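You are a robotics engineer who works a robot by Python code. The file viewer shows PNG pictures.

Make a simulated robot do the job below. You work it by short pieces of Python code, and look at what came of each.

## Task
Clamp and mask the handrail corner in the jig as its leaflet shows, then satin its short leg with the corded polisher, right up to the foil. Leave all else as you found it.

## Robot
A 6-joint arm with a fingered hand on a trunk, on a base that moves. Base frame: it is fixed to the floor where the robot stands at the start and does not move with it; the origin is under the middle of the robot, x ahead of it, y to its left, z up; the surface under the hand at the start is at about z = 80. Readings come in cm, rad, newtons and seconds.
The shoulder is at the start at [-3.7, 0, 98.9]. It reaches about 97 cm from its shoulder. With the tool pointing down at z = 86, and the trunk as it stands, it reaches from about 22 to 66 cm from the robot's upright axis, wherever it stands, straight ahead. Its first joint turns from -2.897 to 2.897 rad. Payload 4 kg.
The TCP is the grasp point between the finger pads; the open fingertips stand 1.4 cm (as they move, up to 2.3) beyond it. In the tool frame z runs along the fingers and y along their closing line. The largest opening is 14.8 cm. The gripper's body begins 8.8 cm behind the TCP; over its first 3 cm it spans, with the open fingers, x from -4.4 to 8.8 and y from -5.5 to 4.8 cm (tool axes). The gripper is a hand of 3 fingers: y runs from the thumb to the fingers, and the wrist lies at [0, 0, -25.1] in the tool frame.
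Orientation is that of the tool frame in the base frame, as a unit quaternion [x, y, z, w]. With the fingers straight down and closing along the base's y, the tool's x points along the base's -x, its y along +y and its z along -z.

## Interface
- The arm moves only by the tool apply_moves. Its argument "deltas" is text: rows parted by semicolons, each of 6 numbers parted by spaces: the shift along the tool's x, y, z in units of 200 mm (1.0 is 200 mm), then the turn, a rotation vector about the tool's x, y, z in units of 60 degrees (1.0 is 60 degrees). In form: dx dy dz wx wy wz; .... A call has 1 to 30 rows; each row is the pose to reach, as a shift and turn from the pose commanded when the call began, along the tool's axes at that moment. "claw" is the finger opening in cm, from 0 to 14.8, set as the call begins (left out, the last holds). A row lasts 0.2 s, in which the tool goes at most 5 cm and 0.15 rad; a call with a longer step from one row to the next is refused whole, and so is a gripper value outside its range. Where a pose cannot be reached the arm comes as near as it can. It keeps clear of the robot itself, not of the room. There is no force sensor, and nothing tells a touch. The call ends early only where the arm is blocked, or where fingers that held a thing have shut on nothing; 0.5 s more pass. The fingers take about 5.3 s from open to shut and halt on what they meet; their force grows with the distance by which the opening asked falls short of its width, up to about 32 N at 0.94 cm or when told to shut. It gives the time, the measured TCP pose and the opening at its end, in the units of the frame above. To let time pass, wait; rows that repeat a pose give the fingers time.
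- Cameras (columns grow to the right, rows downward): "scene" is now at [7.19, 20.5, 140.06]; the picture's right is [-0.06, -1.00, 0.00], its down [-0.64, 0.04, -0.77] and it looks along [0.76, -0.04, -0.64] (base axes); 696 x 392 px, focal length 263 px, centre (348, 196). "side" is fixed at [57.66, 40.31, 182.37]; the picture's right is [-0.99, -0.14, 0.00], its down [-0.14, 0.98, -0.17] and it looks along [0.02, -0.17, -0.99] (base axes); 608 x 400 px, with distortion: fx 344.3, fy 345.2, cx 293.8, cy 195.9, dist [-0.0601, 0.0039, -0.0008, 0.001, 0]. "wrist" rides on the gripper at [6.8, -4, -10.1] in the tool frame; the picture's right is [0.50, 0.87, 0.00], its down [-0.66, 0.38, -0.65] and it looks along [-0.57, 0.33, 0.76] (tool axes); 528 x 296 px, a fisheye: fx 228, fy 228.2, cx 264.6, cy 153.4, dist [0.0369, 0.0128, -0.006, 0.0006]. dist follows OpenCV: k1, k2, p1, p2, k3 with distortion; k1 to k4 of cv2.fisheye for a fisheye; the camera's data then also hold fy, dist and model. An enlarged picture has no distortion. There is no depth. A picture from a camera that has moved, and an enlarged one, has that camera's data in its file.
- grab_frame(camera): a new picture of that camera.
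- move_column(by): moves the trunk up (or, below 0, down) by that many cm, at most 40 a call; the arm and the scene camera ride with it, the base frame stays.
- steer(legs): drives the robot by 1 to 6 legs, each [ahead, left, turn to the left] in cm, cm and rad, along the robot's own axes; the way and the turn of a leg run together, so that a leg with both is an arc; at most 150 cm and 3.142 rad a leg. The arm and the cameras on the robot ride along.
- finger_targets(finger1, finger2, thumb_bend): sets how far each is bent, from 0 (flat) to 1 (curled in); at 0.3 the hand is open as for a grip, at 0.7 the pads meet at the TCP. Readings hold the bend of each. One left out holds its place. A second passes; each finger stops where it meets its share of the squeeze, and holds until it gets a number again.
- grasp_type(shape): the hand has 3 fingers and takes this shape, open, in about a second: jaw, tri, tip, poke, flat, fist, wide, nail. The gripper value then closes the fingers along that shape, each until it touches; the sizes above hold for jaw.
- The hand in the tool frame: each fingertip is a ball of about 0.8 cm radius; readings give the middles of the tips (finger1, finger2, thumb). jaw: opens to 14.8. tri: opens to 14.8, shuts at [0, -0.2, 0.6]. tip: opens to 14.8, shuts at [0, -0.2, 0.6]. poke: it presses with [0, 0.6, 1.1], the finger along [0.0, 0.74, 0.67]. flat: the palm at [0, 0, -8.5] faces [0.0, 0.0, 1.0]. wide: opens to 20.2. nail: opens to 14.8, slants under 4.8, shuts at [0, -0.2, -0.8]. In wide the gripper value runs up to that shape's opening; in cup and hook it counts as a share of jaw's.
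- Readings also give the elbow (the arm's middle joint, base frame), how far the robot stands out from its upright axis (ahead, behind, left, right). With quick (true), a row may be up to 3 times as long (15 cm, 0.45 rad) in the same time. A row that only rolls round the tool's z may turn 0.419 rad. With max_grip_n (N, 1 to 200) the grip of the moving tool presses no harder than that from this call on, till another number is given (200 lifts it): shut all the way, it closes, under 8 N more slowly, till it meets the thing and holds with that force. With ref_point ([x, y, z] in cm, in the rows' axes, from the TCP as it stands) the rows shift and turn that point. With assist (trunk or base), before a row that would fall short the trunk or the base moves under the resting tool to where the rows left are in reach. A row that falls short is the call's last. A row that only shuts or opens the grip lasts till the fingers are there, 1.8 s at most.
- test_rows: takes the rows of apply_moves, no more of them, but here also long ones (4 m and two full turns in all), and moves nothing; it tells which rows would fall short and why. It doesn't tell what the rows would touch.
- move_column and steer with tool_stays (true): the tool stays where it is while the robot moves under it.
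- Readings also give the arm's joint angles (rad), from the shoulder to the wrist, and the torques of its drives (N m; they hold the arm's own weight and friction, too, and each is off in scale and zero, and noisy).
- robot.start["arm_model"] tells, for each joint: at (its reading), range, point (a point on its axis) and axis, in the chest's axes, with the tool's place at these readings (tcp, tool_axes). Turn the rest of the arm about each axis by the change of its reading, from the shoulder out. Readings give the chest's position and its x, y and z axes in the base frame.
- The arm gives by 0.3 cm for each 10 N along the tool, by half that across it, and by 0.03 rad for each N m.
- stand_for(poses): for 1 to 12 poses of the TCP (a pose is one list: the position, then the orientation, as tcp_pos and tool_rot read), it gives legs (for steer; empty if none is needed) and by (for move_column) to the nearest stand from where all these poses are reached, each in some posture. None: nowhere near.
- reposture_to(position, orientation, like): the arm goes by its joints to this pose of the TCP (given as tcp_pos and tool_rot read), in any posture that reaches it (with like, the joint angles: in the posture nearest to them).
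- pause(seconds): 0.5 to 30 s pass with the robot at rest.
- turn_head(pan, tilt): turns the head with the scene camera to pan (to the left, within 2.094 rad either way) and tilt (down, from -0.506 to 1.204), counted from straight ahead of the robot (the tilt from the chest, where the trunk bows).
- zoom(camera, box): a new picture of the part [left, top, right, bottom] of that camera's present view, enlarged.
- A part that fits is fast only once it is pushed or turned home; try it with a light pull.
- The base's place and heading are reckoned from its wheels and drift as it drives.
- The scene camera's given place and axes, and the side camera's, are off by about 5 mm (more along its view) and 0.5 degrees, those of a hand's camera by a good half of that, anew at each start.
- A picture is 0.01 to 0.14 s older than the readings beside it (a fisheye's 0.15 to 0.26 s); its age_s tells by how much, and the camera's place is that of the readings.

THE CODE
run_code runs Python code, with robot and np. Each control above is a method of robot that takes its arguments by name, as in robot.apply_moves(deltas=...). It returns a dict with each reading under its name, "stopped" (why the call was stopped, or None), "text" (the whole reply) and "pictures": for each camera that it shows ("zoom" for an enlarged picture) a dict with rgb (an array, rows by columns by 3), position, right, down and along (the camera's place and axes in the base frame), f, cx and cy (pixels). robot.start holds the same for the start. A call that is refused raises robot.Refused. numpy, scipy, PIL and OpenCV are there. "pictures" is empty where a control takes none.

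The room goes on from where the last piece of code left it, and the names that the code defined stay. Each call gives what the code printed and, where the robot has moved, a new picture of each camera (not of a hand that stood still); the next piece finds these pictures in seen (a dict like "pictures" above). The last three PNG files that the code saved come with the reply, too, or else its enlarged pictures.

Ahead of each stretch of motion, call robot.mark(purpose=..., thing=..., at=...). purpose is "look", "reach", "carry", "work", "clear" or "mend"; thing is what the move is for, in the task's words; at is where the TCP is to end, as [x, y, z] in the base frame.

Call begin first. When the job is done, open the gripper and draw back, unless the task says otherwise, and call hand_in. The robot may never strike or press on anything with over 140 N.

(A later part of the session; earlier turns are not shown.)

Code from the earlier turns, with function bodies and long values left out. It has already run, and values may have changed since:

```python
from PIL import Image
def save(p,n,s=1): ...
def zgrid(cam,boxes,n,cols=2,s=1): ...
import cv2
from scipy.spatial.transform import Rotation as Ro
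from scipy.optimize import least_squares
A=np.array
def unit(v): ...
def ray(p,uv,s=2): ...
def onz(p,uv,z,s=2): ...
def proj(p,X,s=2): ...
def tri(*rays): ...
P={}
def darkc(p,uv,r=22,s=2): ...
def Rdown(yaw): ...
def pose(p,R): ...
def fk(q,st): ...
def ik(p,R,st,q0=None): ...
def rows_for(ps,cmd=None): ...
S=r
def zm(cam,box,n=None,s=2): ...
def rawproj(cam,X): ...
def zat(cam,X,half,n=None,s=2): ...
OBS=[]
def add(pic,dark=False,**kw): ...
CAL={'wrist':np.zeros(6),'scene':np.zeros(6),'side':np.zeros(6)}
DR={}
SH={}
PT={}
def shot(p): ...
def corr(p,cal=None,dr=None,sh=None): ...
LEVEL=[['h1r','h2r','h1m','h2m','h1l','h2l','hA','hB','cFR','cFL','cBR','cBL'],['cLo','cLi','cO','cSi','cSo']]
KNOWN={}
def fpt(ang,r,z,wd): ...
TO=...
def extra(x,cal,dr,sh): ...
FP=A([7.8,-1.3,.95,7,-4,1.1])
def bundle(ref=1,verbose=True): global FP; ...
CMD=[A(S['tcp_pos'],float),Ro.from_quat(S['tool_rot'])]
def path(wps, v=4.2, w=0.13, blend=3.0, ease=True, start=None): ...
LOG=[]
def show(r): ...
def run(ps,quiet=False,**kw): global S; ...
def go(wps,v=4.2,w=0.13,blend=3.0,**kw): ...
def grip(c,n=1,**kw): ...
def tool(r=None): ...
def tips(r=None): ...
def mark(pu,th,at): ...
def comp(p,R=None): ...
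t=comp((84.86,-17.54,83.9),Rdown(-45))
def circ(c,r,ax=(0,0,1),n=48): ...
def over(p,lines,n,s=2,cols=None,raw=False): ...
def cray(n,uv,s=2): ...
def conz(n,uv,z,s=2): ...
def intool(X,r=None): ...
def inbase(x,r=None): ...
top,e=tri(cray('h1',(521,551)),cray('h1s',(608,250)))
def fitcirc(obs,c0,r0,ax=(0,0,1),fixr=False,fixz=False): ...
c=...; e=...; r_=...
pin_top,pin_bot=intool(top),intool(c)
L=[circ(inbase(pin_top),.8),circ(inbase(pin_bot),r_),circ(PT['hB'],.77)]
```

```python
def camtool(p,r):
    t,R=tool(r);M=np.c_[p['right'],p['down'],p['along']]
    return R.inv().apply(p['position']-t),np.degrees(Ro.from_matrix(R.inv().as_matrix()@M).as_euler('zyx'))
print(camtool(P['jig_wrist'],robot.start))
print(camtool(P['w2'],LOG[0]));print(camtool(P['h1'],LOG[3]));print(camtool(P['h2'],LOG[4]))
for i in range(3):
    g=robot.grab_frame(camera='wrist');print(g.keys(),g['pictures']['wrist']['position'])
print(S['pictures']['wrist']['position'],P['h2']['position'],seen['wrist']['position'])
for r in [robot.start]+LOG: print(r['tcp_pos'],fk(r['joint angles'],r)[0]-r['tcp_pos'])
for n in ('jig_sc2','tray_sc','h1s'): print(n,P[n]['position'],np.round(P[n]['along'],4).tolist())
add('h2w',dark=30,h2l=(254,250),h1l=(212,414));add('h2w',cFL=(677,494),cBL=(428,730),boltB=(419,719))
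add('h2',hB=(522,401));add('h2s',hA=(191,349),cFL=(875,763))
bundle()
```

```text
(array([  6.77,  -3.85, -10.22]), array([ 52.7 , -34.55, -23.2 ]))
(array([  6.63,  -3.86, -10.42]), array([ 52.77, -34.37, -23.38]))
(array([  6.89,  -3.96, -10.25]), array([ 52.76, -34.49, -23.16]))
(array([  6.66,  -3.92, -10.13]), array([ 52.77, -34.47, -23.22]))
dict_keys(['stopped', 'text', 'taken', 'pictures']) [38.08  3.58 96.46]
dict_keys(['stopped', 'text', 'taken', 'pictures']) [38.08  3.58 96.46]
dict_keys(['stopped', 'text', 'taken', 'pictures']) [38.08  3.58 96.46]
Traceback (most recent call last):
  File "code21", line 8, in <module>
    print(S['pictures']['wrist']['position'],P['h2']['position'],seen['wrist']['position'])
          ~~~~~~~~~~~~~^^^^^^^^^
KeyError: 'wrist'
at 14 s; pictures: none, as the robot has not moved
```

```python
for r in [robot.start]+LOG: print(r['tcp_pos'],fk(r['joint angles'],r)[0]-r['tcp_pos'])
for n in ('jig_sc2','tray_sc','h1s'): print(n,P[n]['position'],np.round(P[n]['along'],4).tolist())
add('h2w',dark=30,h2l=(254,250),h1l=(212,414));add('h2w',cFL=(677,494),cBL=(428,730),boltB=(419,719))
add('h2',hB=(522,401));add('h2s',hA=(191,349),cFL=(875,763))
bundle()
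for k,v in SH.items(): print(k[:4],v[:3],np.degrees(v[3:]))
top,e=tri(cray('h1',(521,551)),cray('h1s',(608,250)));print(top,e,intool(top,LOG[3]))
```

```text
[33.08, 9.76, 101.93] [ 0.16 -0.04  0.1 ]
[84.23, -17.12, 88.77] [-0.03 -0.14  0.08]
[85.03, -17.6, 84.06] [-0.12  0.   -0.07]
[85.02, -17.6, 84.05] [-0.08 -0.01  0.07]
[85.01, -17.75, 88.63] [-0.08 -0.03 -0.05]
[44.73, 7.51, 86.33] [ 0.07 -0.02 -0.13]
jig_sc2 [ 30.34   6.92 138.  ] [0.4865, -0.3172, -0.814]
tray_sc [ 30.35   6.92 138.  ] [0.4864, -0.3173, -0.8141]
h1s [ 30.35   6.91 137.99] [0.4863, -0.3173, -0.8141]
finger res [ 1.29 -0.63 -1.51 -0.26  1.94  0.06 -0.84 -0.65 -0.28 -0.44  0.2  -0.23 -0.69  0.85 -0.47  0.81  0.3   0.87 -0.33  0.87  0.36  0.98]
  big tray_sc pin1 [-1.82 -2.62]
  big tray_side tFL [-3.12 -1.1 ]
rms 0.5917451397964136 FP [ 7.81 -1.52  0.86  6.62 -4.67  0.93]
wrist [ 0.09 -0.07  0.04] [ 0.05  0.28 -0.02]
scene [ 0.45 -0.32  0.56] [-0.    0.14  0.24]
side [-0.22 -0.69 -0.19] [ 0.05 -0.15  0.02]
{0: (array([-0.17,  0.03]), np.float64(-0.26))}
h1r [ 44.46 -17.08  80.99] [0.05 0.05 0.18]
h2r [ 39.3  -16.28  80.99] [0.05 0.06 0.18]
h1m [ 45.44 -10.63  80.99] [0.06 0.06 0.18]
h2m [40.29 -9.84 80.99] [0.05 0.05 0.18]
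h1l [46.43 -4.2  81.  ] [0.05 0.04 0.18]
h2l [41.27 -3.4  81.  ] [0.05 0.04 0.18]
hA [51.44  6.49 81.  ] [0.05 0.04 0.18]
hB [44.99  7.5  81.  ] [0.05 0.04 0.18]
cFR [ 35.73 -19.73  80.98] [0.05 0.06 0.18]
cFL [40.52 11.42 80.96] [0.05 0.04 0.18]
cBR [ 55.   -22.7   80.99] [0.05 0.06 0.18]
cBL [59.82  8.46 80.97] [0.06 0.04 0.18]
boltF [ 37.21 -18.73  81.34] [0.06 0.07 0.2 ]
boltB [58.29  7.4  81.45] [0.06 0.04 0.19]
studR [ 51.62 -15.6   87.52] [0.05 0.05 0.19]
studL [52.89 -7.72 87.44] [0.05 0.03 0.2 ]
fFR [61.96  0.99 82.99] [0.05 0.04 0.19]
fFL [62.57  5.04 82.95] [0.06 0.04 0.19]
fBL [71.5   3.66 82.87] [0.07 0.04 0.19]
fBR [70.87 -0.41 82.85] [0.06 0.04 0.19]
bBL [72.05  4.09 82.8 ] [0.07 0.04 0.19]
bBR [71.26 -0.97 82.78] [0.06 0.04 0.19]
cLo [95.98 14.73 83.75] [0.1  0.06 0.19]
cLi [95.38 10.95 83.76] [0.09 0.05 0.19]
cO [72.02 18.48 83.74] [0.07 0.05 0.19]
cSi [74.01  5.88 83.74] [0.07 0.04 0.19]
cSo [70.15  6.51 83.76] [0.06 0.04 0.19]
pin1 [ 84.76 -17.57  84.57] [0.07 0.04 0.19]
pin2 [ 85.65 -12.66  84.51] [0.08 0.04 0.19]
knob1 [ 87.68 -15.11  83.5 ] [0.08 0.05 0.19]
strap1 [ 83.49 -22.72  83.33] [0.07 0.05 0.19]
tFL [81.25 -9.33 81.43] [0.06 0.04 0.18]
tBL [ 91.13 -11.07  81.41] [0.09 0.05 0.19]
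s1FL [ 79.78 -22.12  83.25] [0.06 0.04 0.18]
s1BL [ 87.   -21.07  83.16] [0.08 0.05 0.19]
s1FR [ 80.18 -24.46  83.26] [0.06 0.05 0.19]
knob2 [ 79.11 -32.76  83.52] [0.06 0.17 0.24]
strap2 [ 83.45 -35.11  82.46] [0.07 0.11 0.2 ]
s2FR [ 81.76 -38.56  82.35] [0.07 0.15 0.21]
s2BR [ 84.04 -38.61  82.61] [0.08 0.15 0.21]
s2FL [ 82.75 -31.19  82.63] [0.07 0.11 0.21]
tBR [ 85.84 -40.5   81.58] [0.08 0.15 0.21]
s2BL [ 85.23 -31.83  82.23] [0.1  0.11 0.23]
th1 [ 84.74 -17.56  81.62] [0.08 0.04 0.19]
s1BR [ 87.3  -23.37  83.26] [0.09 0.06 0.19]
('scene', np.float64(7.2), np.float64(20.5), np.float64(140.1)) [-0.   -0.01  0.  ] [-0.01 -0.03  0.  ]
('scene', np.float64(30.3), np.float64(6.9), np.float64(138.0)) [0.   0.01 0.  ] [ 0.    0.02 -0.04]
('wrist', np.float64(26.3), np.float64(5.9), np.float64(112.1)) [ 0.   -0.01 -0.  ] [ 0.01 -0.    0.02]
('wrist', np.float64(49.3), np.float64(-8.3), np.float64(112.2)) [-0.02 -0.01 -0.  ] [ 0.06 -0.04  0.  ]
('scene', np.float64(30.4), np.float64(6.9), np.float64(138.0)) [ 0. -0. -0.] [0.01 0.01 0.04]
('wrist', np.float64(76.8), np.float64(-15.2), np.float64(99.2)) [-0.03 -0.08 -0.03] [ 0.07 -0.04 -0.03]
('wrist', np.float64(38.1), np.float64(3.6), np.float64(96.5)) [0.02 0.02 0.02] [-0.04  0.02 -0.  ]
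('wrist', np.float64(77.3), np.float64(-15.7), np.float64(98.8)) [0.07 0.09 0.02] [-0.07  0.07  0.  ]
[ 84.65 -17.61  89.4 ] [0.0, 0.0] [ 0.35 -0.15 -0.78]
at 14 s; pictures: none, as the robot has not moved
```

```python
import types
def bundle(ref=1,verbose=True):
    global FP
    from collections import Counter
    cnt=Counter(o[0] for o in OBS);pn=[k for k in cnt if cnt[k]>1 or k in KNOWN];ob=[o for o in OBS if o[0] in pn]
    pics=sorted({o[1] for o in ob});stands=sorted({P[n]['stand'] for n in pics if P[n]['cam']!='side'}-{ref})
    shots=sorted({shot(P[n]) for n in pics if P[n]['cam']!='side'})
    X0=[PT[k] if k in PT else (KNOWN[k][0] if k in KNOWN else tri(*[ray(corr(P[o[1]]),o[2]) for o in ob if o[0]==k])[0]) for k in pn]
    by={n:([pn.index(o[0]) for o in ob if o[1]==n],A([o[2] for o in ob if o[1]==n])) for n in pics}
    def un(x):
        cal={c:x[6*i:6*i+6] for i,c in enumerate(('wrist','scene','side'))};j=24
        dr={s:x[j+3*i:j+3*i+3] for i,s in enumerate(stands)};j+=3*len(stands)
        sh={s:x[j+6*i:j+6*i+6] for i,s in enumerate(shots)};j+=6*len(shots)
        return cal,dr,sh,x[j:].reshape(-1,3)
    def f(x,rep=False):
        cal,dr,sh,X=un(x);res=[extra(x[18:24],cal,{},sh)]
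        for n in pics:
            q=corr(P[n],cal,dr,sh);i,uv=by[n]
            e=proj(q,X[i])-uv;res.append(e.ravel()/1.2)
            if rep:
                for a,b in zip(i,e):
                    if np.linalg.norm(b)>3: print('  big',n,pn[a],b)
        res+=[cal['wrist']/A([.2]*3+[.004]*3),cal['scene']/A([.4,.4,.7]+[.007]*3),cal['side']/A([.7,.7,.8]+[.01]*3)]
        res+=[d/A([.6,.6,.015]) for d in dr.values()]+[s/A([.08 if k[0]=='wrist' else .03]*3+[.001]*3) for k,s in sh.items()]
        for L in LEVEL:
            z=A([X[pn.index(k),2] for k in L if k in pn]);res.append((z-z.mean())/.03)
        for k,(v,s) in KNOWN.items():
            if k in pn: res.append((X[pn.index(k)]-v)/s)
        return np.concatenate(res)
    x0=np.r_[CAL['wrist'],CAL['scene'],CAL['side'],FP,np.ravel([DR.get(s,np.zeros(3)) for s in stands]),np.ravel([SH.get(s,np.zeros(6)) for s in shots]),np.ravel(X0)]
    s=least_squares(f,x0,loss='soft_l1',f_scale=2,x_scale='jac',max_nfev=12)
    cal,dr,sh,X=un(s.x);CAL.update(cal);DR.clear();DR.update(dr);SH.update(sh);PT.update({k:X[i].copy() for i,k in enumerate(pn)});FP=s.x[18:24]
    r=f(s.x,True);sd=np.sqrt(np.diag(np.linalg.inv(s.jac.T@s.jac)));SD=un(sd)[3]
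    print('rms',np.sqrt((r**2).mean()),'FP',FP)
    for c in cal: print(c,cal[c][:3],np.degrees(cal[c][3:]))
    print({k:(v[:2],np.degrees(v[2]).round(2)) for k,v in dr.items()})
    for i,k in enumerate(pn):
        if verbose is True or (verbose and k in verbose): print(k,PT[k],SD[i])
LEVEL+=[['s2FR','s2BR','s2FL','s2BL','strap2'],['s1FR','s1BR','s1FL','s1BL','strap1'],['fFR','fFL','fBL','fBR'],['knob1','knob2']]
# nominal wrist camera in the tool frame
CP=A([6.84,-3.95,-10.12]);CR=Ro.from_euler('zyx',[52.75,-34.5,-23.2],degrees=True).as_matrix()
def tcam(p):
    q=dict(p);q.update(position=CP,right=CR[:,0],down=CR[:,1],along=CR[:,2],stand=-1);return q
def tool_from(p,cal=None,dr=None,sh=None):
    # tool pose implied by a (fitted) wrist picture
    a=corr(p,cal,dr,sh);b=corr(tcam(p),cal,{},{})
    R=np.c_[a['right'],a['down'],a['along']]@np.c_[b['right'],b['down'],b['along']].T
    return a['position']-R@b['position'],R
def extra(x,cal,dr,sh):
    out=[];t,R=tool_from(P['wf'],cal,dr,sh);Q={n:corr(P[n] if n=='sf' else tcam(P[n]),cal,dr,sh) for n in('sf','wf','wf2')}
    for n,ang,j,sg,uv in TO:
        X=fpt(ang,x[3*j],x[3*j+1],sg*x[3*j+2])
        if n=='sf': X=R@X+t
        out.append((proj(Q[n],X)-uv)/(A([3,10]) if n=='wf2' else 1.5))
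    return np.concatenate(out)
bundle(verbose=['hB','h1m','pin2','pin1','th1','studL','studR','cO'])
for n,r in (('w2',LOG[0]),('h1',LOG[3]),('h2',LOG[4])): print(n,tool_from(P[n])[0],r['tcp_pos'],fk(r['joint angles'],r)[0])
def it(X,n): t,R=tool_from(P[n]);return R.T@(A(X)-t)
top,e=tri(cray('h1',(521,551)),cray('h1s',(608,250)));print('top',e,it(top,'h1'))
c,r_,e=fitcirc([('h1',[(523,241),(400,310),(455,258),(590,258),(640,310)]),('h1s',[(545,475),(585,503),(635,511),(690,500),(728,465),(736,430)])],top-[0,0,3],1.15)
print('bot',r_,e,it(c,'h1'))
c,r_,e=fitcirc([('h2',[(523,399),(402,470),(455,414),(590,414),(640,465)]),('h2s',[(601,479),(630,500),(660,505),(700,492)])],tool()[0]-[0,0,2],1.2,fixr=True)
print('bot',c,r_,e,it(c,'h2'),'hole',it(PT['hB'],'h2'),CMD[0])
```

```text
big tray_sc pin1 [-1.66 -2.52]
rms 0.5499691591102621 FP [ 7.84 -1.47  0.86  6.66 -4.63  0.93]
wrist [ 0.18 -0.07  0.01] [-0.02  0.33 -0.01]
scene [ 0.47 -0.23  0.5 ] [0.04 0.05 0.29]
side [-0.11 -0.68 -0.27] [ 0.01 -0.22  0.03]
{0: (array([-0.14,  0.05]), np.float64(-0.27))}
h1m [ 45.43 -10.52  81.  ] [0.07 0.07 0.2 ]
hB [44.98  7.61 81.01] [0.07 0.06 0.2 ]
studR [ 51.61 -15.5   87.52] [0.07 0.07 0.2 ]
studL [52.88 -7.63 87.44] [0.06 0.05 0.21]
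cO [72.   18.59 83.82] [0.08 0.07 0.2 ]
pin1 [ 84.72 -17.45  84.63] [0.09 0.06 0.2 ]
pin2 [ 85.63 -12.55  84.58] [0.1  0.06 0.2 ]
th1 [ 84.83 -17.47  81.58] [0.09 0.06 0.2 ]
w2 [ 84.28 -17.16  89.05] [84.23, -17.12, 88.77] [ 84.2  -17.26  88.85]
h1 [ 85.11 -17.67  88.8 ] [85.01, -17.75, 88.63] [ 84.93 -17.78  88.58]
h2 [44.96  7.6  86.32] [44.73, 7.51, 86.33] [44.8   7.49 86.2 ]
top [0.01, 0.01] [ 0.35 -0.16 -0.57]
bot 1.2202828709768843 0.040685763889470206 [ 0.18 -0.12  2.56]
bot [44.77  7.59 83.59] 1.201206355457317 0.08202351995780299 [ 0.19 -0.01  2.73] hole [-0.01  0.    5.31] [44.96  7.59 86.3 ]
at 14 s; pictures: none, as the robot has not moved
```

```python
def jac(r):
    q=A(r['joint angles'],float);p0,R0,_=fk(q,r);J=np.zeros((6,7))
    for i in (0,1,3,4,5,6):
        d=q.copy();d[i]+=1e-4;p,R,_=fk(d,r);J[:3,i]=(p-p0)/1e-2;J[3:,i]=(R*R0.inv()).as_rotvec()/1e-4
    return J
def force(r,r0):
    # force the tool exerts (N), from the change in drive torques
    J=jac(r);return np.linalg.lstsq(J[:3].T,A(r['joint torques'])-A(r0['joint torques']),rcond=None)[0]
r0=S
go([((45.1,7.65,85.2),Rdown(0)),((45.12,7.66,83.3),Rdown(0))],v=0.6,blend=.5)
print(force(S,r0))
P['h3']=zm('wrist',[190,50,335,195],'a.png');P['h3s']=zat('side',tool()[0]-[0,0,2],6,'b.png')
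```

```text
t 16.0 tcp [45.23, 7.78, 84.14] err [0.11 0.12 0.84] rot [ 0.34 -0.11  0.  ] w 2.52 stopped None
  bend [0.67, 0.66, 0.63] tips [[1.36, 0.82, 0.25], [-1.64, 0.69, 0.41], [0.08, -1.88, 0.48]] 
  q [-0.782, -0.01, 0.0, 2.4, -0.239, 0.62, -0.761] tau [-0.35, -1.15, 0.66, 2.38, 0.73, 0.57, 0.01] chest [15.85, -9.07, 99.41]
[ -7.45   1.91 -34.85]
at 16 s; pictures: scene, wrist, side, a.png, b.png
```

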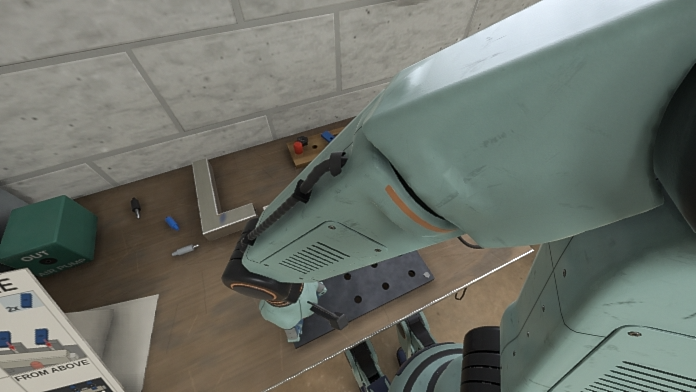

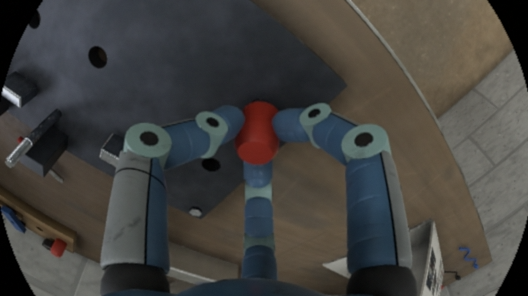

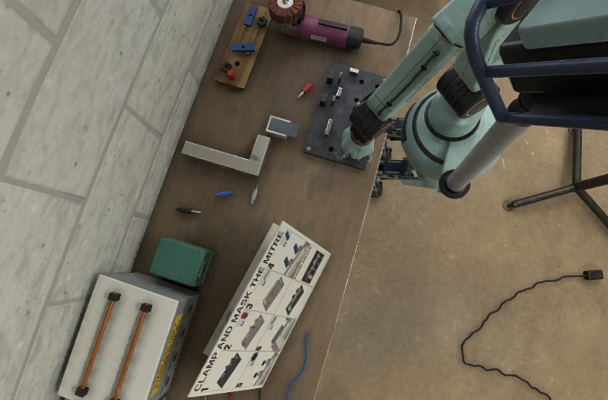

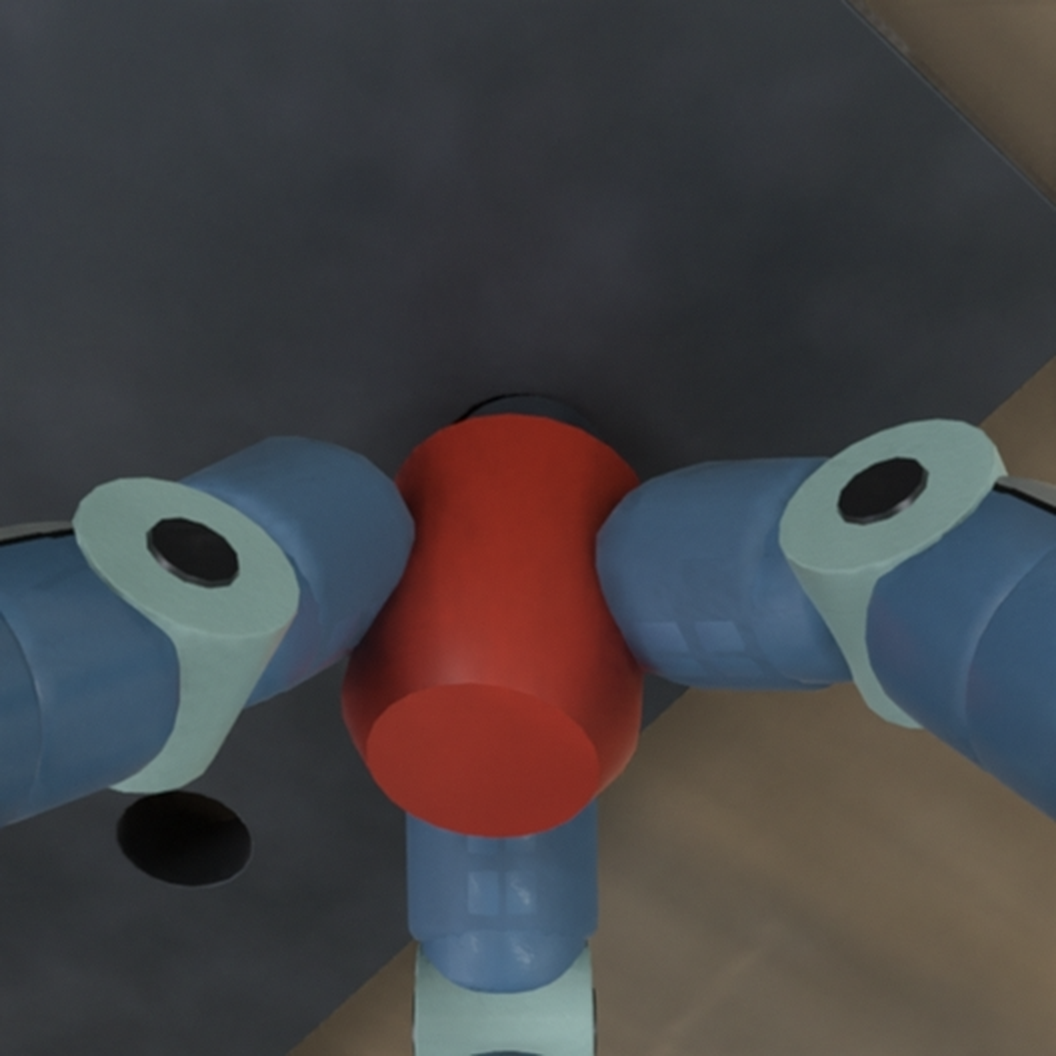

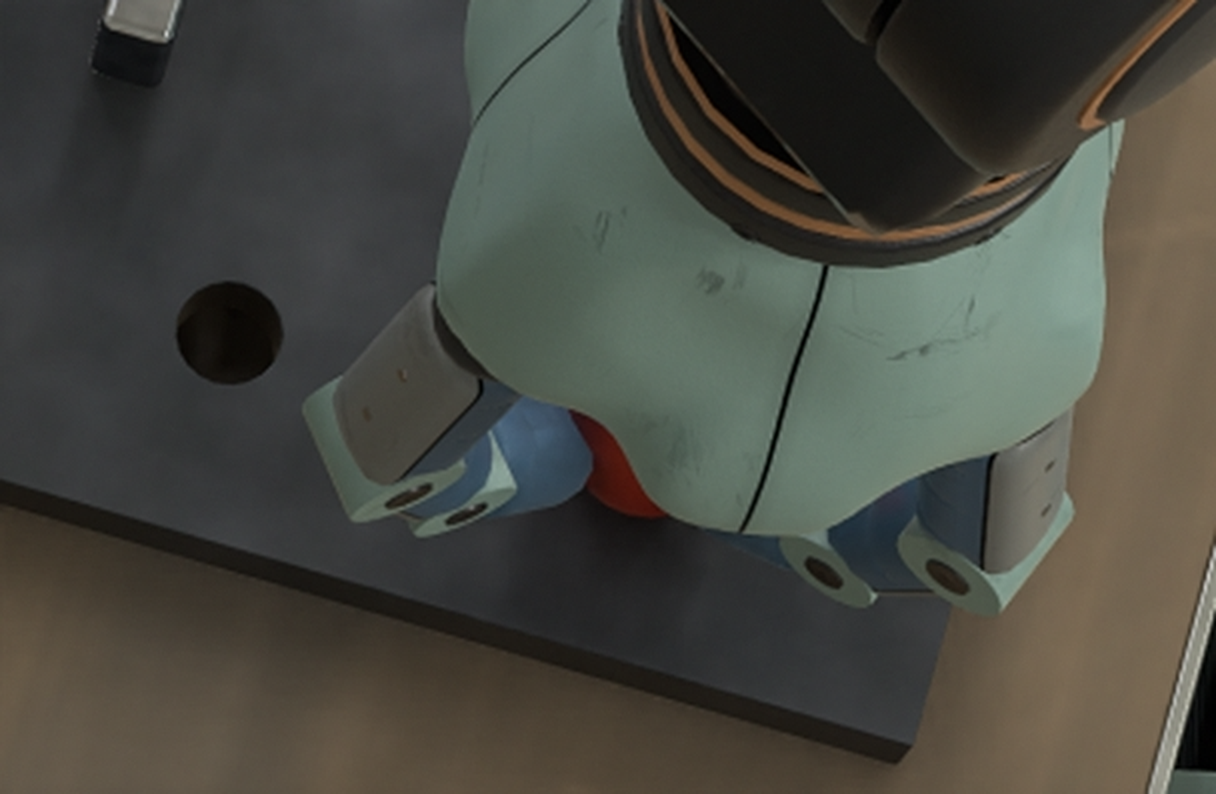

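```python
def fitpin(obs,x0,dims=None):
    # obs: (pic, ring, pts); rings: name->(depth below top, radius)
    def f(x):
        ax=unit([x[3],x[4],1]);o=[]
        for n,(h,r),L in obs:
            c=x[:3]-ax*h
            for uv in L:
                a,d=cray(n,uv);o.append(np.linalg.norm(a+d*((c-a)@ax)/(d@ax)-c)-r)
        return np.r_[o,x[3:]*.01]
    s=least_squares(f,np.r_[x0,0,0]);return s.x[:3],unit([s.x[3],s.x[4],1]),np.abs(s.fun).max()
c,r_,e=fitcirc([('h1',[(404,548),(520,459),(638,550),(522,646)]),('h1s',[(529,255),(608,196),(690,245),(610,302)])],top,.9);print(r_,e,it(c,'h1'))
RT=r_
tp,ax,e=fitpin([('h3',(0,RT),[(367,748),(400,700),(470,683),(550,702),(598,765),(565,820),(495,837),(410,812)]),('h3',(3.1,1.2),[(510,413),(452,424),(399,474),(570,425),(637,480)]),('h3s',(3.1,1.2),[(589,484),(610,508),(640,519),(665,517)])],tool()[0]+[0,0,.7])
print(tp,ax,np.degrees(np.arccos(ax[2])),e,'bot',tp-3.1*ax,'tip',tp-4.1*ax)
print('hA',conz('h3',(184,839),81.0),PT['hA'])
print(fitcirc([('h3',[(455,421),(480,402),(522,393),(560,400),(590,425)])],PT['hB'],.8,fixr=True,fixz=True),PT['hB'])
print(tool_from(P['h3'])[0],S['robot x, y, heading'],r0['robot x, y, heading'],tips().mean(0))
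```

```text
0.9483599882714593 0.04818559723820037 [ 0.22 -0.11 -0.47]
[45.62  7.6  85.02] [ 0.17 -0.02  0.98] 10.138665054134524 0.08027314088798332 bot [45.08  7.66 81.97] tip [44.91  7.68 80.99]
hA [51.59  6.66 81.  ] [51.43  6.6  81.02]
(array([45.09,  7.64, 81.01]), np.float64(0.8000598528282262), np.float64(0.011974984644110398)) [44.98  7.61 81.01]
[45.43  7.8  84.2 ] [22.29, -9.99, -0.15] [22.29, -9.99, -0.15] [45.3   7.66 83.76]
at 16 s; pictures: none, as the robot has not moved
```

```python
mark('mend','red pin',[45.1,7.6,83.5])
go([((45.15,7.62,85.9),Rdown(0))],v=1.5)
P['h4']=zm('wrist',[215,70,305,170],'a.png');P['h4s']=zat('side',tool()[0]-[0,0,3],4,'b.png')
P['h4c']=zat('scene',tool()[0]-[0,0,3],6,'c.png')
```

```text
t 17.3 tcp [45.2, 7.76, 85.93] err [0.05 0.14 0.03] rot [0.11 0.11 0.11] w 2.32 stopped None
  bend [0.66, 0.66, 0.63] tips [[1.39, 0.89, 0.4], [-1.66, 0.66, 0.44], [0.08, -1.88, 0.48]] 
  q [-0.796, -0.054, 0.0, 2.386, -0.227, 0.682, -0.766] tau [-0.47, -13.77, 0.73, -8.63, 0.08, 0.25, -0.09] chest [15.94, -9.01, 99.42]
at 17 s; pictures: scene, wrist, side, a.png, b.png, c.png
```

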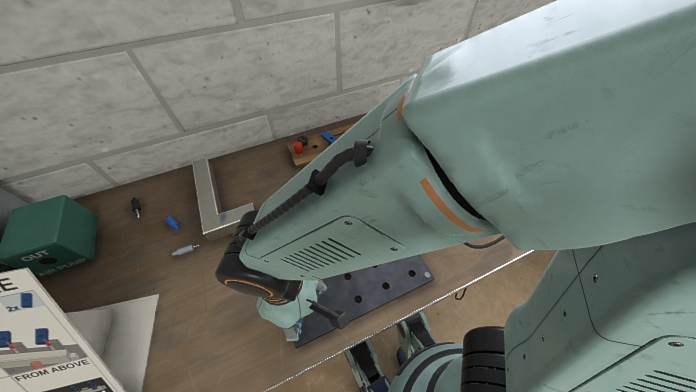

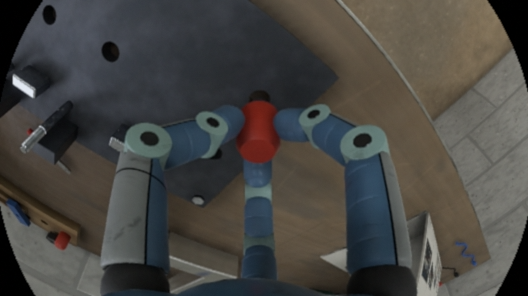

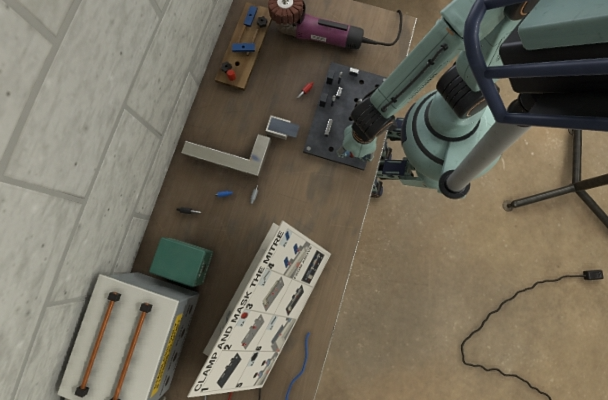

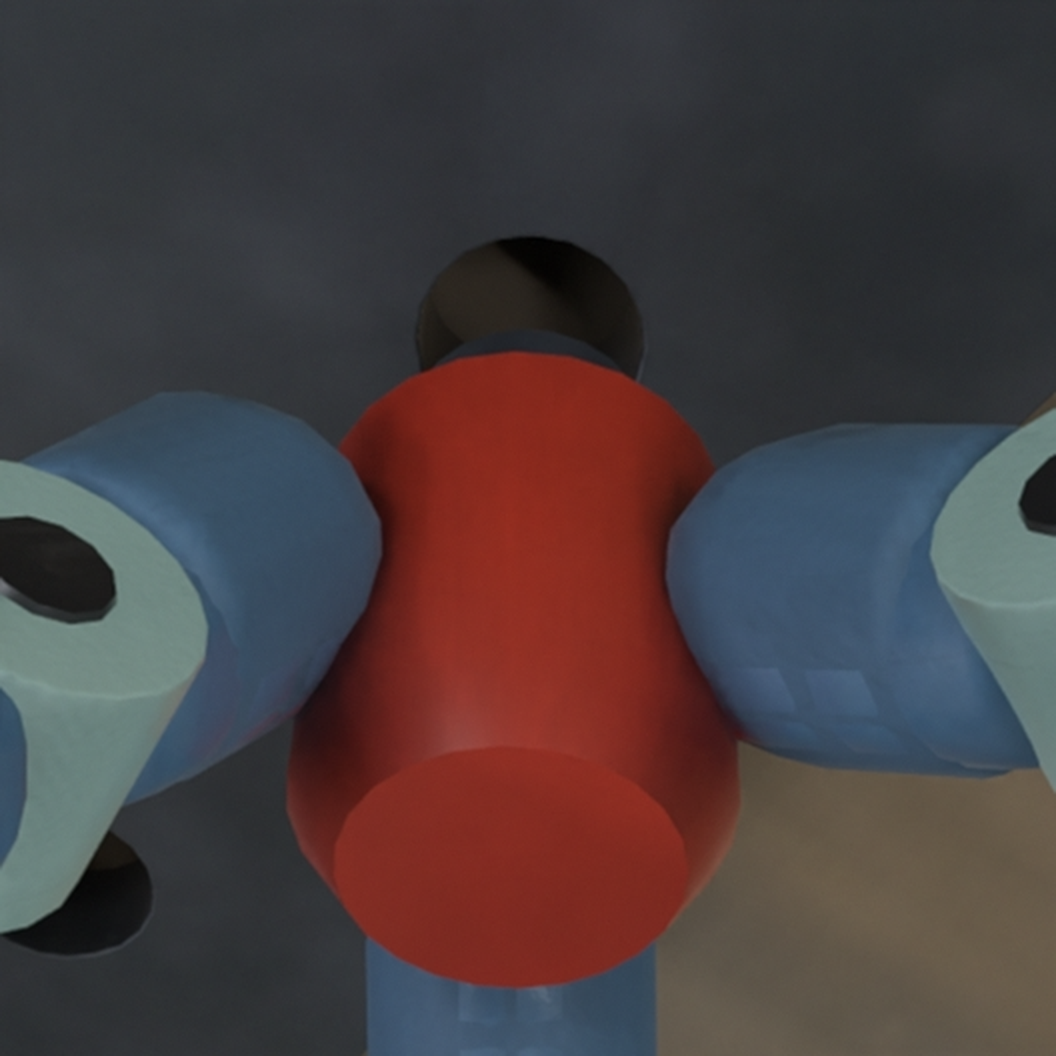

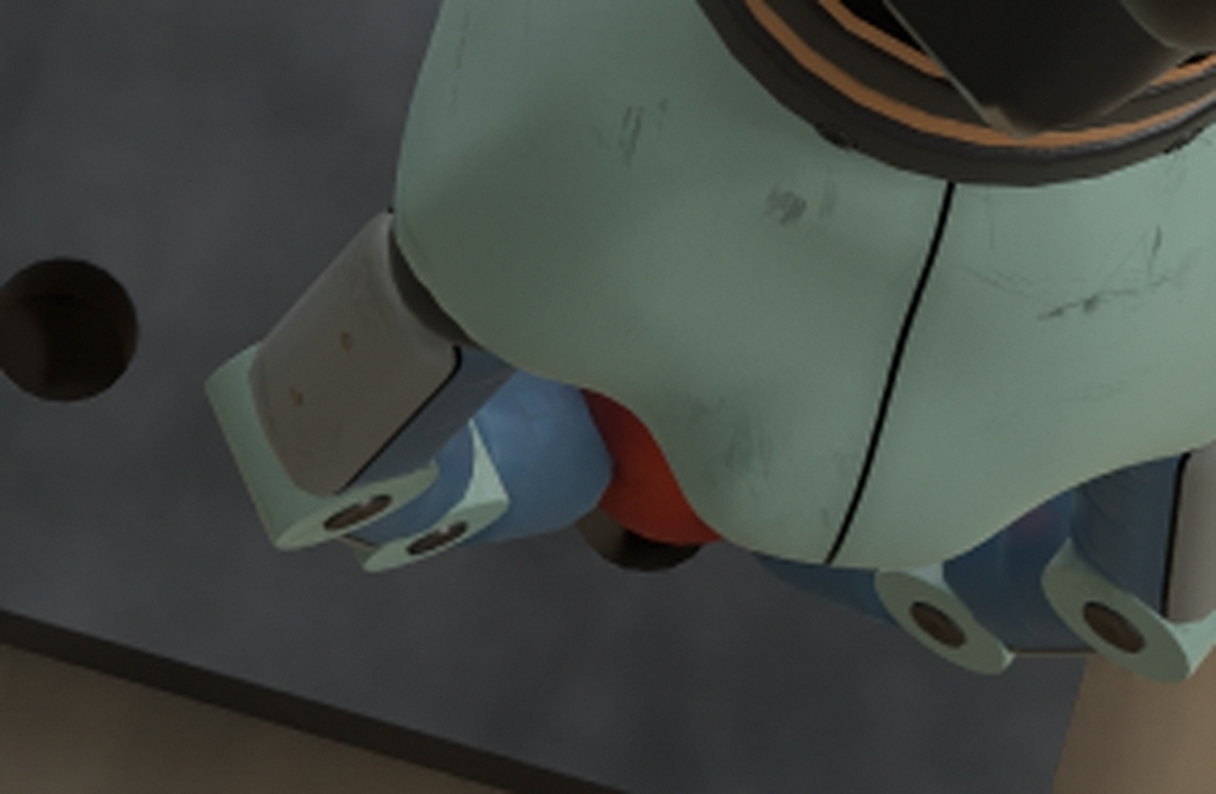

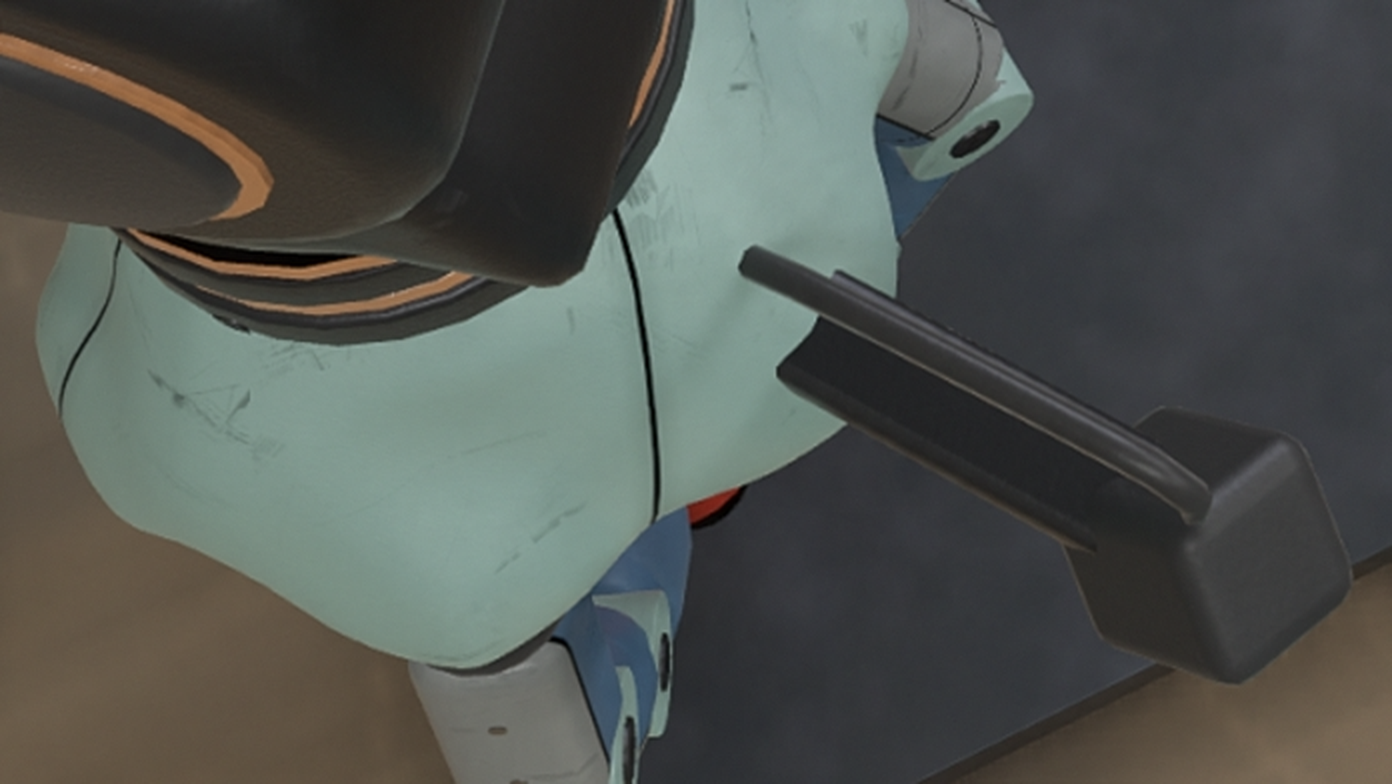

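```python
def align(n,pts,c,r,ax=(0,0,1)):
    # shift a picture's camera so that a known circle sits where it is seen
    c2,_,e=fitcirc([(n,pts)],c,r,ax,fixr=True,fixz=True)
    P[n]=dict(P[n]);old=corr(P[n])['position'];P[n]['position']=P[n]['position']+(A(c)-c2)
    P[n]['position']=P[n]['position']+(old+(A(c)-c2)-corr(P[n])['position']);print(n,'shift',A(c)-c2,round(e,3));return A(c)-c2
hB=PT['hB']
sh=align('h4',[(421,370),(417,330),(430,288),(470,249),(530,236),(590,252),(630,290),(644,340),(640,378)],hB,.8)
align('h4s',[(580,528),(605,557),(645,571),(680,563),(701,545)],hB,.8)
align('h4c',[(692,529),(712,524),(733,508),(747,484)],hB,.8)
H=3.05
obsP=[('h4',(0,RT),[(334,860),(352,815),(400,771),(500,745),(600,764),(660,810),(687,870),(660,930),(600,972),(515,988),(420,968),(355,918)]),
('h4',(H,1.2),[(342,444),(380,400),(440,366),(520,351),(600,364),(665,400),(714,466)]),
('h4s',(H,1.2),[(600,510),(630,532),(680,545),(718,541)]),('h4c',(H,1.2),[(691,524),(720,509),(741,486)])]
tp,ax,e=fitpin(obsP,tool()[0]+[0,0,.7]);print(tp,ax,np.degrees(np.arccos(ax[2])),e,'bot',tp-H*ax,'tip',tp-(H+1.1)*ax,'hole',hB)
tp2,ax2,e=fitpin(obsP[:2],tool()[0]+[0,0,.7]);print(tp2,ax2,e,'bot',tp2-H*ax2)
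for L in (.9,1.0,1.1,1.2):
    c=tp-(H+L)*ax
    print(L,[round(float(np.linalg.norm(a+d*((c-a)@ax)/(d@ax)-c)),2) for a,d in [cray('h4',uv) for uv in [(437,364),(470,340),(525,329),(580,342),(615,368)]]],end=' ')
    t1,a1,e=fitpin([('h1',(0,RT),[(404,548),(520,459),(638,550),(522,646)]),('h1s',(0,RT),[(529,255),(608,196),(690,245),(610,302)]),('h1',(H,1.2),[(523,241),(400,310),(455,258),(590,258),(640,310)]),('h1s',(H,1.2),[(545,475),(585,503),(635,511),(690,500),(728,465),(736,430)])],top)
    c=t1-(H+L)*a1
    print([round(float(np.linalg.norm(a+d*((c-a)@a1)/(d@a1)-c)),2) for a,d in [cray('h1s',uv) for uv in [(582,515),(600,535),(640,546),(680,535)]]])
print(a1,it(t1-(H+1.1)*a1,'h1'))
print('tool',tool_from(P['h4'])[0],CMD[0],tool()[0])
a=P['h1s']['rgb'][230:290,270:370].astype(float);save(np.clip(a*2.2,0,255).astype(np.uint8),'a.png',8)
```

```text
h4 shift [-0.    0.14 -0.  ] 0.041
h4s shift [-0.01  0.02  0.  ] 0.017
h4c shift [-0.06 -0.04  0.  ] 0.002
[45.29  7.73 86.49] [0.14 0.04 0.99] 8.321207680871556 0.07776128565704288 bot [44.87  7.6  83.47] tip [44.72  7.55 82.38] hole [44.98  7.61 81.01]
[45.18  7.67 86.66] [0.12 0.05 0.99] 0.021542572231504797 bot [44.82  7.51 83.63]
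0.9 [0.79, 0.77, 0.73, 0.69, 0.66] [0.79, 0.8, 0.82, 0.8]
1.0 [0.76, 0.72, 0.66, 0.63, 0.62] [0.78, 0.73, 0.72, 0.71]
1.1 [0.74, 0.67, 0.59, 0.56, 0.57] [0.79, 0.68, 0.61, 0.62]
1.2 [0.72, 0.62, 0.53, 0.5, 0.54] [0.81, 0.63, 0.51, 0.53]
[-0.01  0.01  1.  ] [ 0.18 -0.14  3.66]
tool [45.08  7.76 85.95] [45.15  7.62 85.9 ] [45.2   7.76 85.93]
at 17 s; pictures: a.png
```

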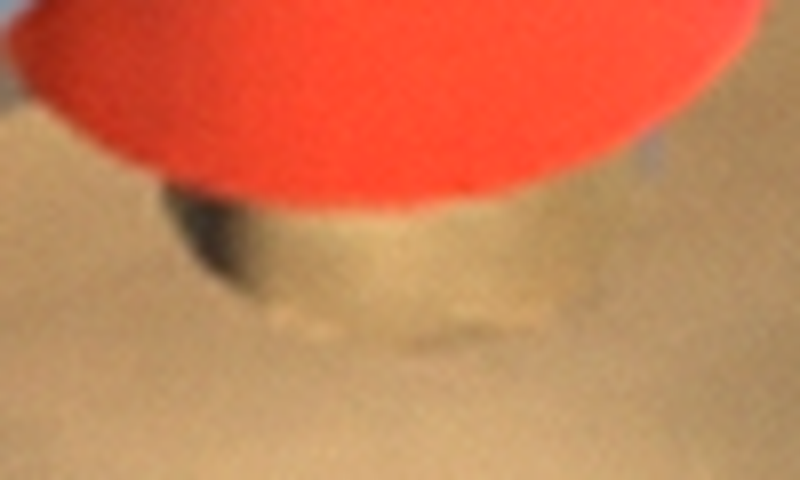

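```python
axm=unit(ax+ax2);tip=((tp-(H+1.0)*ax)+(tp2-(H+1.0)*ax2))/2
off=CMD[1].inv().apply(tip-CMD[0]);print(tip,off)
Rup=Ro.align_vectors([[0,0,1]],[axm])[0];Rb=CMD[1]
def at_tip(X,fr):
    R=Ro.from_rotvec(Rup.as_rotvec()*fr)*Rb;return (A(X)-R.apply(off),R)
u=unit([axm[0],axm[1],0]);r0=S
ps=[at_tip(hB-.12*u+[0,0,z],0) for z in (1.0,.5,.15,-.1)]+[at_tip(hB+a*u+[0,0,z],fr) for a,z,fr in ((0,-.13,.1),(.1,-.15,.3),(.12,-.2,.55),(.1,-.25,.8),(.05,-.35,1),(0,-.55,1))]
run(ps);print(force(S,r0))
P['h5']=zm('wrist',[215,70,305,170],'a.png')
```

```text
[44.72  7.51 82.56] [ 0.43 -0.11  3.34]
t 19.8 tcp [44.89, 7.59, 83.89] err [-0.09  0.03  0.06] rot [0.12 0.12 0.01] w 2.32 stopped None
  bend [0.66, 0.66, 0.63] tips [[1.39, 0.89, 0.4], [-1.48, 0.7, 0.44], [0.08, -1.88, 0.48]] 
  q [-0.82, -0.073, 0.0, 2.513, -0.419, 0.468, -0.559] tau [-0.36, -10.44, 0.66, -6.9, -0.23, 0.31, -0.02] chest [15.93, -9.01, 99.42]
[  1.36   1.42 -11.42]
at 20 s; pictures: scene, wrist, side, a.png
```

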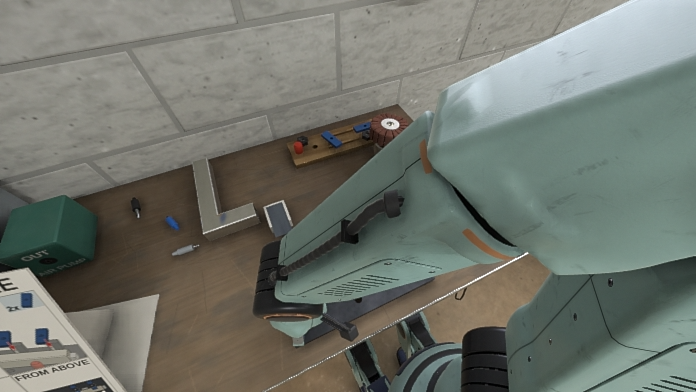

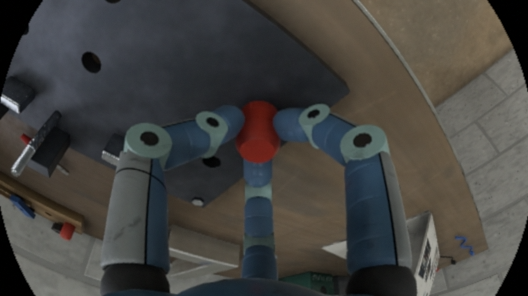

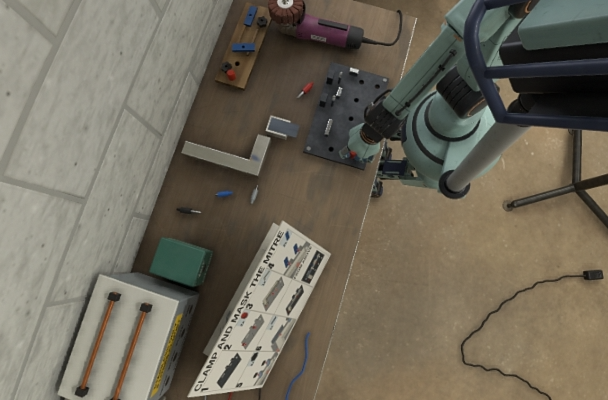

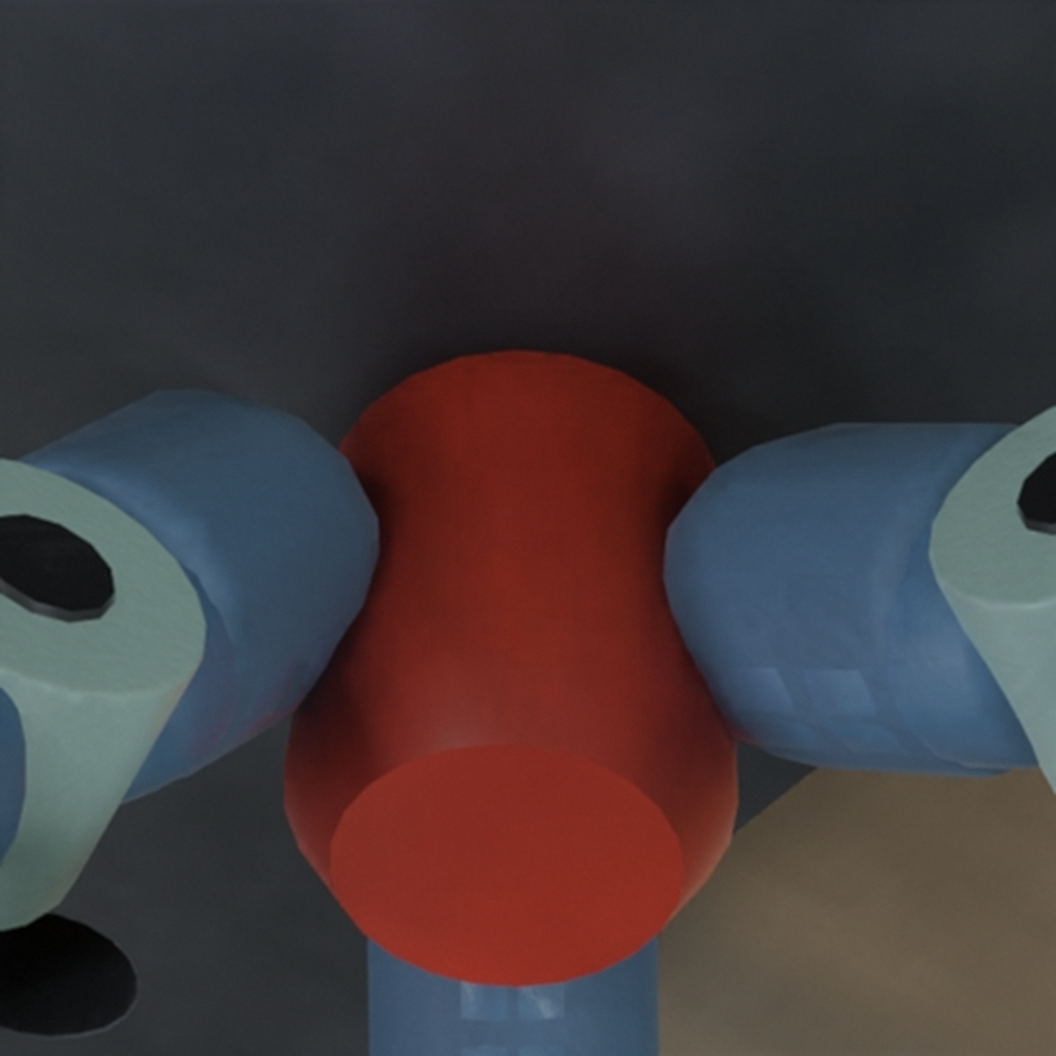

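```python
mark('work','red pin',[45,7.6,83.3])
r0=S
run([at_tip(hB+[0,0,z],1) for z in (-.9,-1.25,-1.55)]);print(force(S,r0))
P['h6']=zm('wrist',[215,70,305,170]);P['h6s']=zat('side',hB+[0,0,1],4)
zs=tool()[0][2]
run([at_tip(hB+[0,0,z],1) for z in (-1.15,-.75)]);print(force(S,r0))
P['h7']=zm('wrist',[215,70,305,170]);P['h7s']=zat('side',hB+[0,0,1],4)
save(np.hstack([P['h6']['rgb'],P['h7']['rgb']]),'a.png');save(np.hstack([P['h6s']['rgb'],P['h7s']['rgb']]),'b.png')
```

```text
t 20.6 tcp [45.17, 7.66, 83.25] err [0.19 0.1  0.42] rot [0.12 0.   0.01] w 2.39 stopped None
  bend [0.67, 0.66, 0.63] tips [[1.39, 0.89, 0.4], [-1.48, 0.7, 0.44], [0.08, -1.88, 0.48]] 
  q [-0.819, -0.054, 0.0, 2.517, -0.442, 0.447, -0.538] tau [1.08, -4.58, 0.92, -2.61, -0.17, 0.21, -0.03] chest [15.79, -9.06, 99.51]
[  2.11  -0.3  -20.44]
t 21.5 tcp [44.98, 7.6, 83.53] err [-0.    0.04 -0.1 ] rot [-0.1   0.35 -0.11] w 2.29 stopped None
  bend [0.67, 0.66, 0.64] tips [[1.33, 0.83, 0.36], [-1.48, 0.7, 0.44], [-0.11, -2.06, 0.63]] 
  q [-0.815, -0.063, 0.0, 2.513, -0.424, 0.459, -0.555] tau [-0.5, -12.53, 0.58, -7.18, -0.21, 0.18, -0.02] chest [15.84, -9.01, 99.5]
[-2.04 -1.29  7.39]
at 21 s; pictures: scene, wrist, side, a.png, b.png
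```

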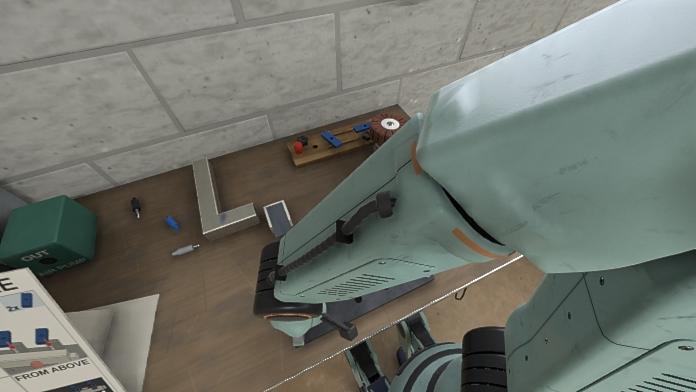

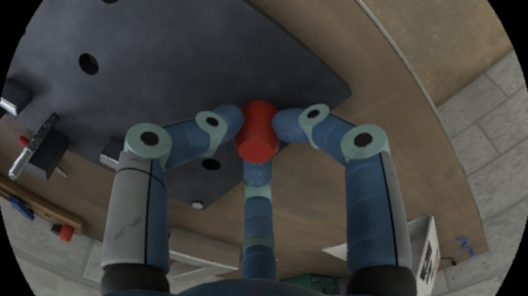

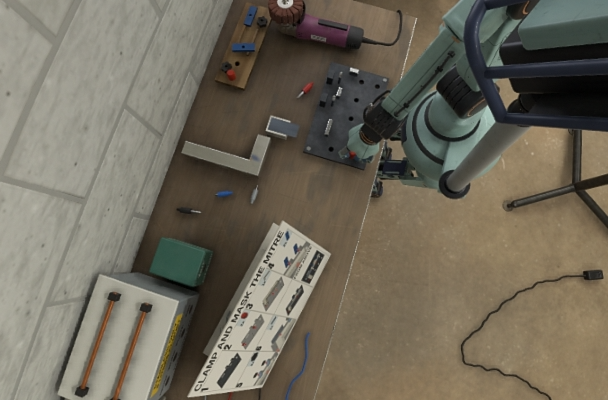

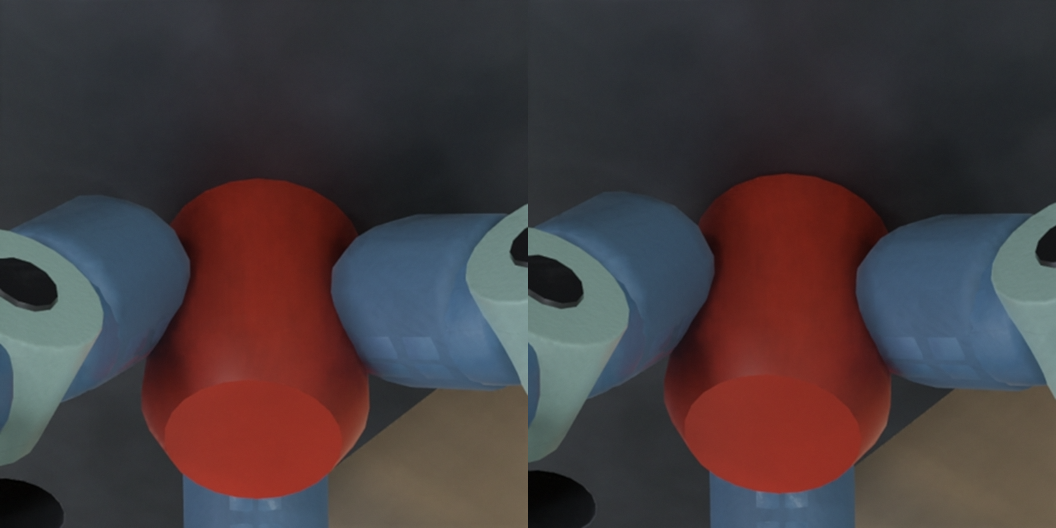

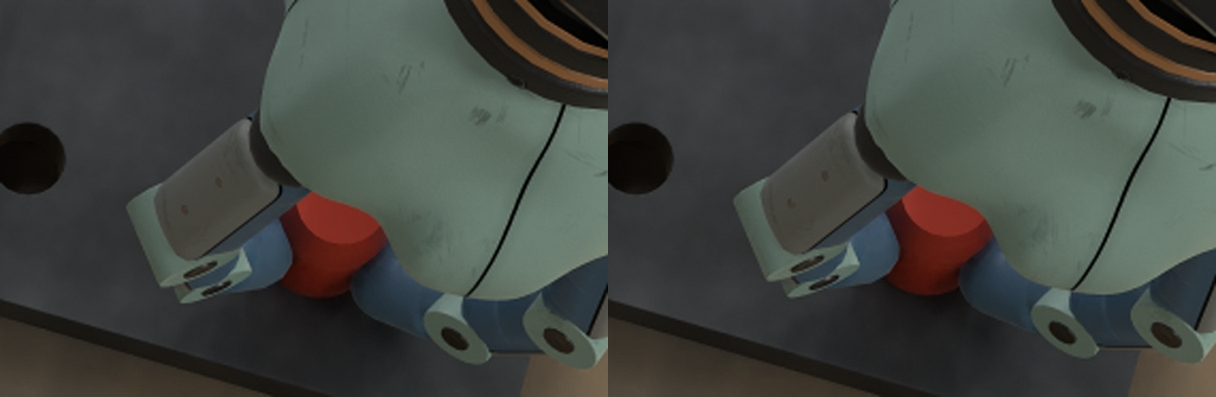

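```python
for w_,s_,ow,os_,ob,obs_ in (('h6','h6s',[(165,437),(250,380),(342,445),(258,498)],[(300,215),(315,236),(343,244),(370,238),(382,226)],[(258,179),(175,221),(356,232)],[(279,281),(300,294),(322,297),(350,289)]),
   ('h7','h7s',[(685-528,432),(770-528,375),(861-528,438),(778-528,493)],[(904-608,208),(919-608,229),(947-608,237),(974-608,231),(986-608,219)],[(786-528,174),(700-528,218),(885-528,230)],[(885-608,277),(906-608,291),(928-608,295),(958-608,286)])):
    d=lambda L:[(2*a,2*b) for a,b in L]
    print(fitpin([(w_,(0,RT),d(ow)),(s_,(0,RT),d(os_)),(w_,(H,1.2),d(ob)),(s_,(H,1.2),d(obs_))],hB+[0,0,3]))
L=[circ(hB,1.2),circ(hB+[0,0,H],RT),circ(PT['hA'],.8)]
over(P['h6s'],L,'a.png');over(P['h7s'],L,'b.png')
```

```text
(array([45.02,  7.63, 84.21]), array([-0.01, -0.  ,  1.  ]), np.float64(0.038526601833175356))
(array([45.14,  7.54, 84.35]), array([ 0.02, -0.03,  1.  ]), np.float64(0.07914092866877276))
at 21 s; pictures: a.png, b.png
```

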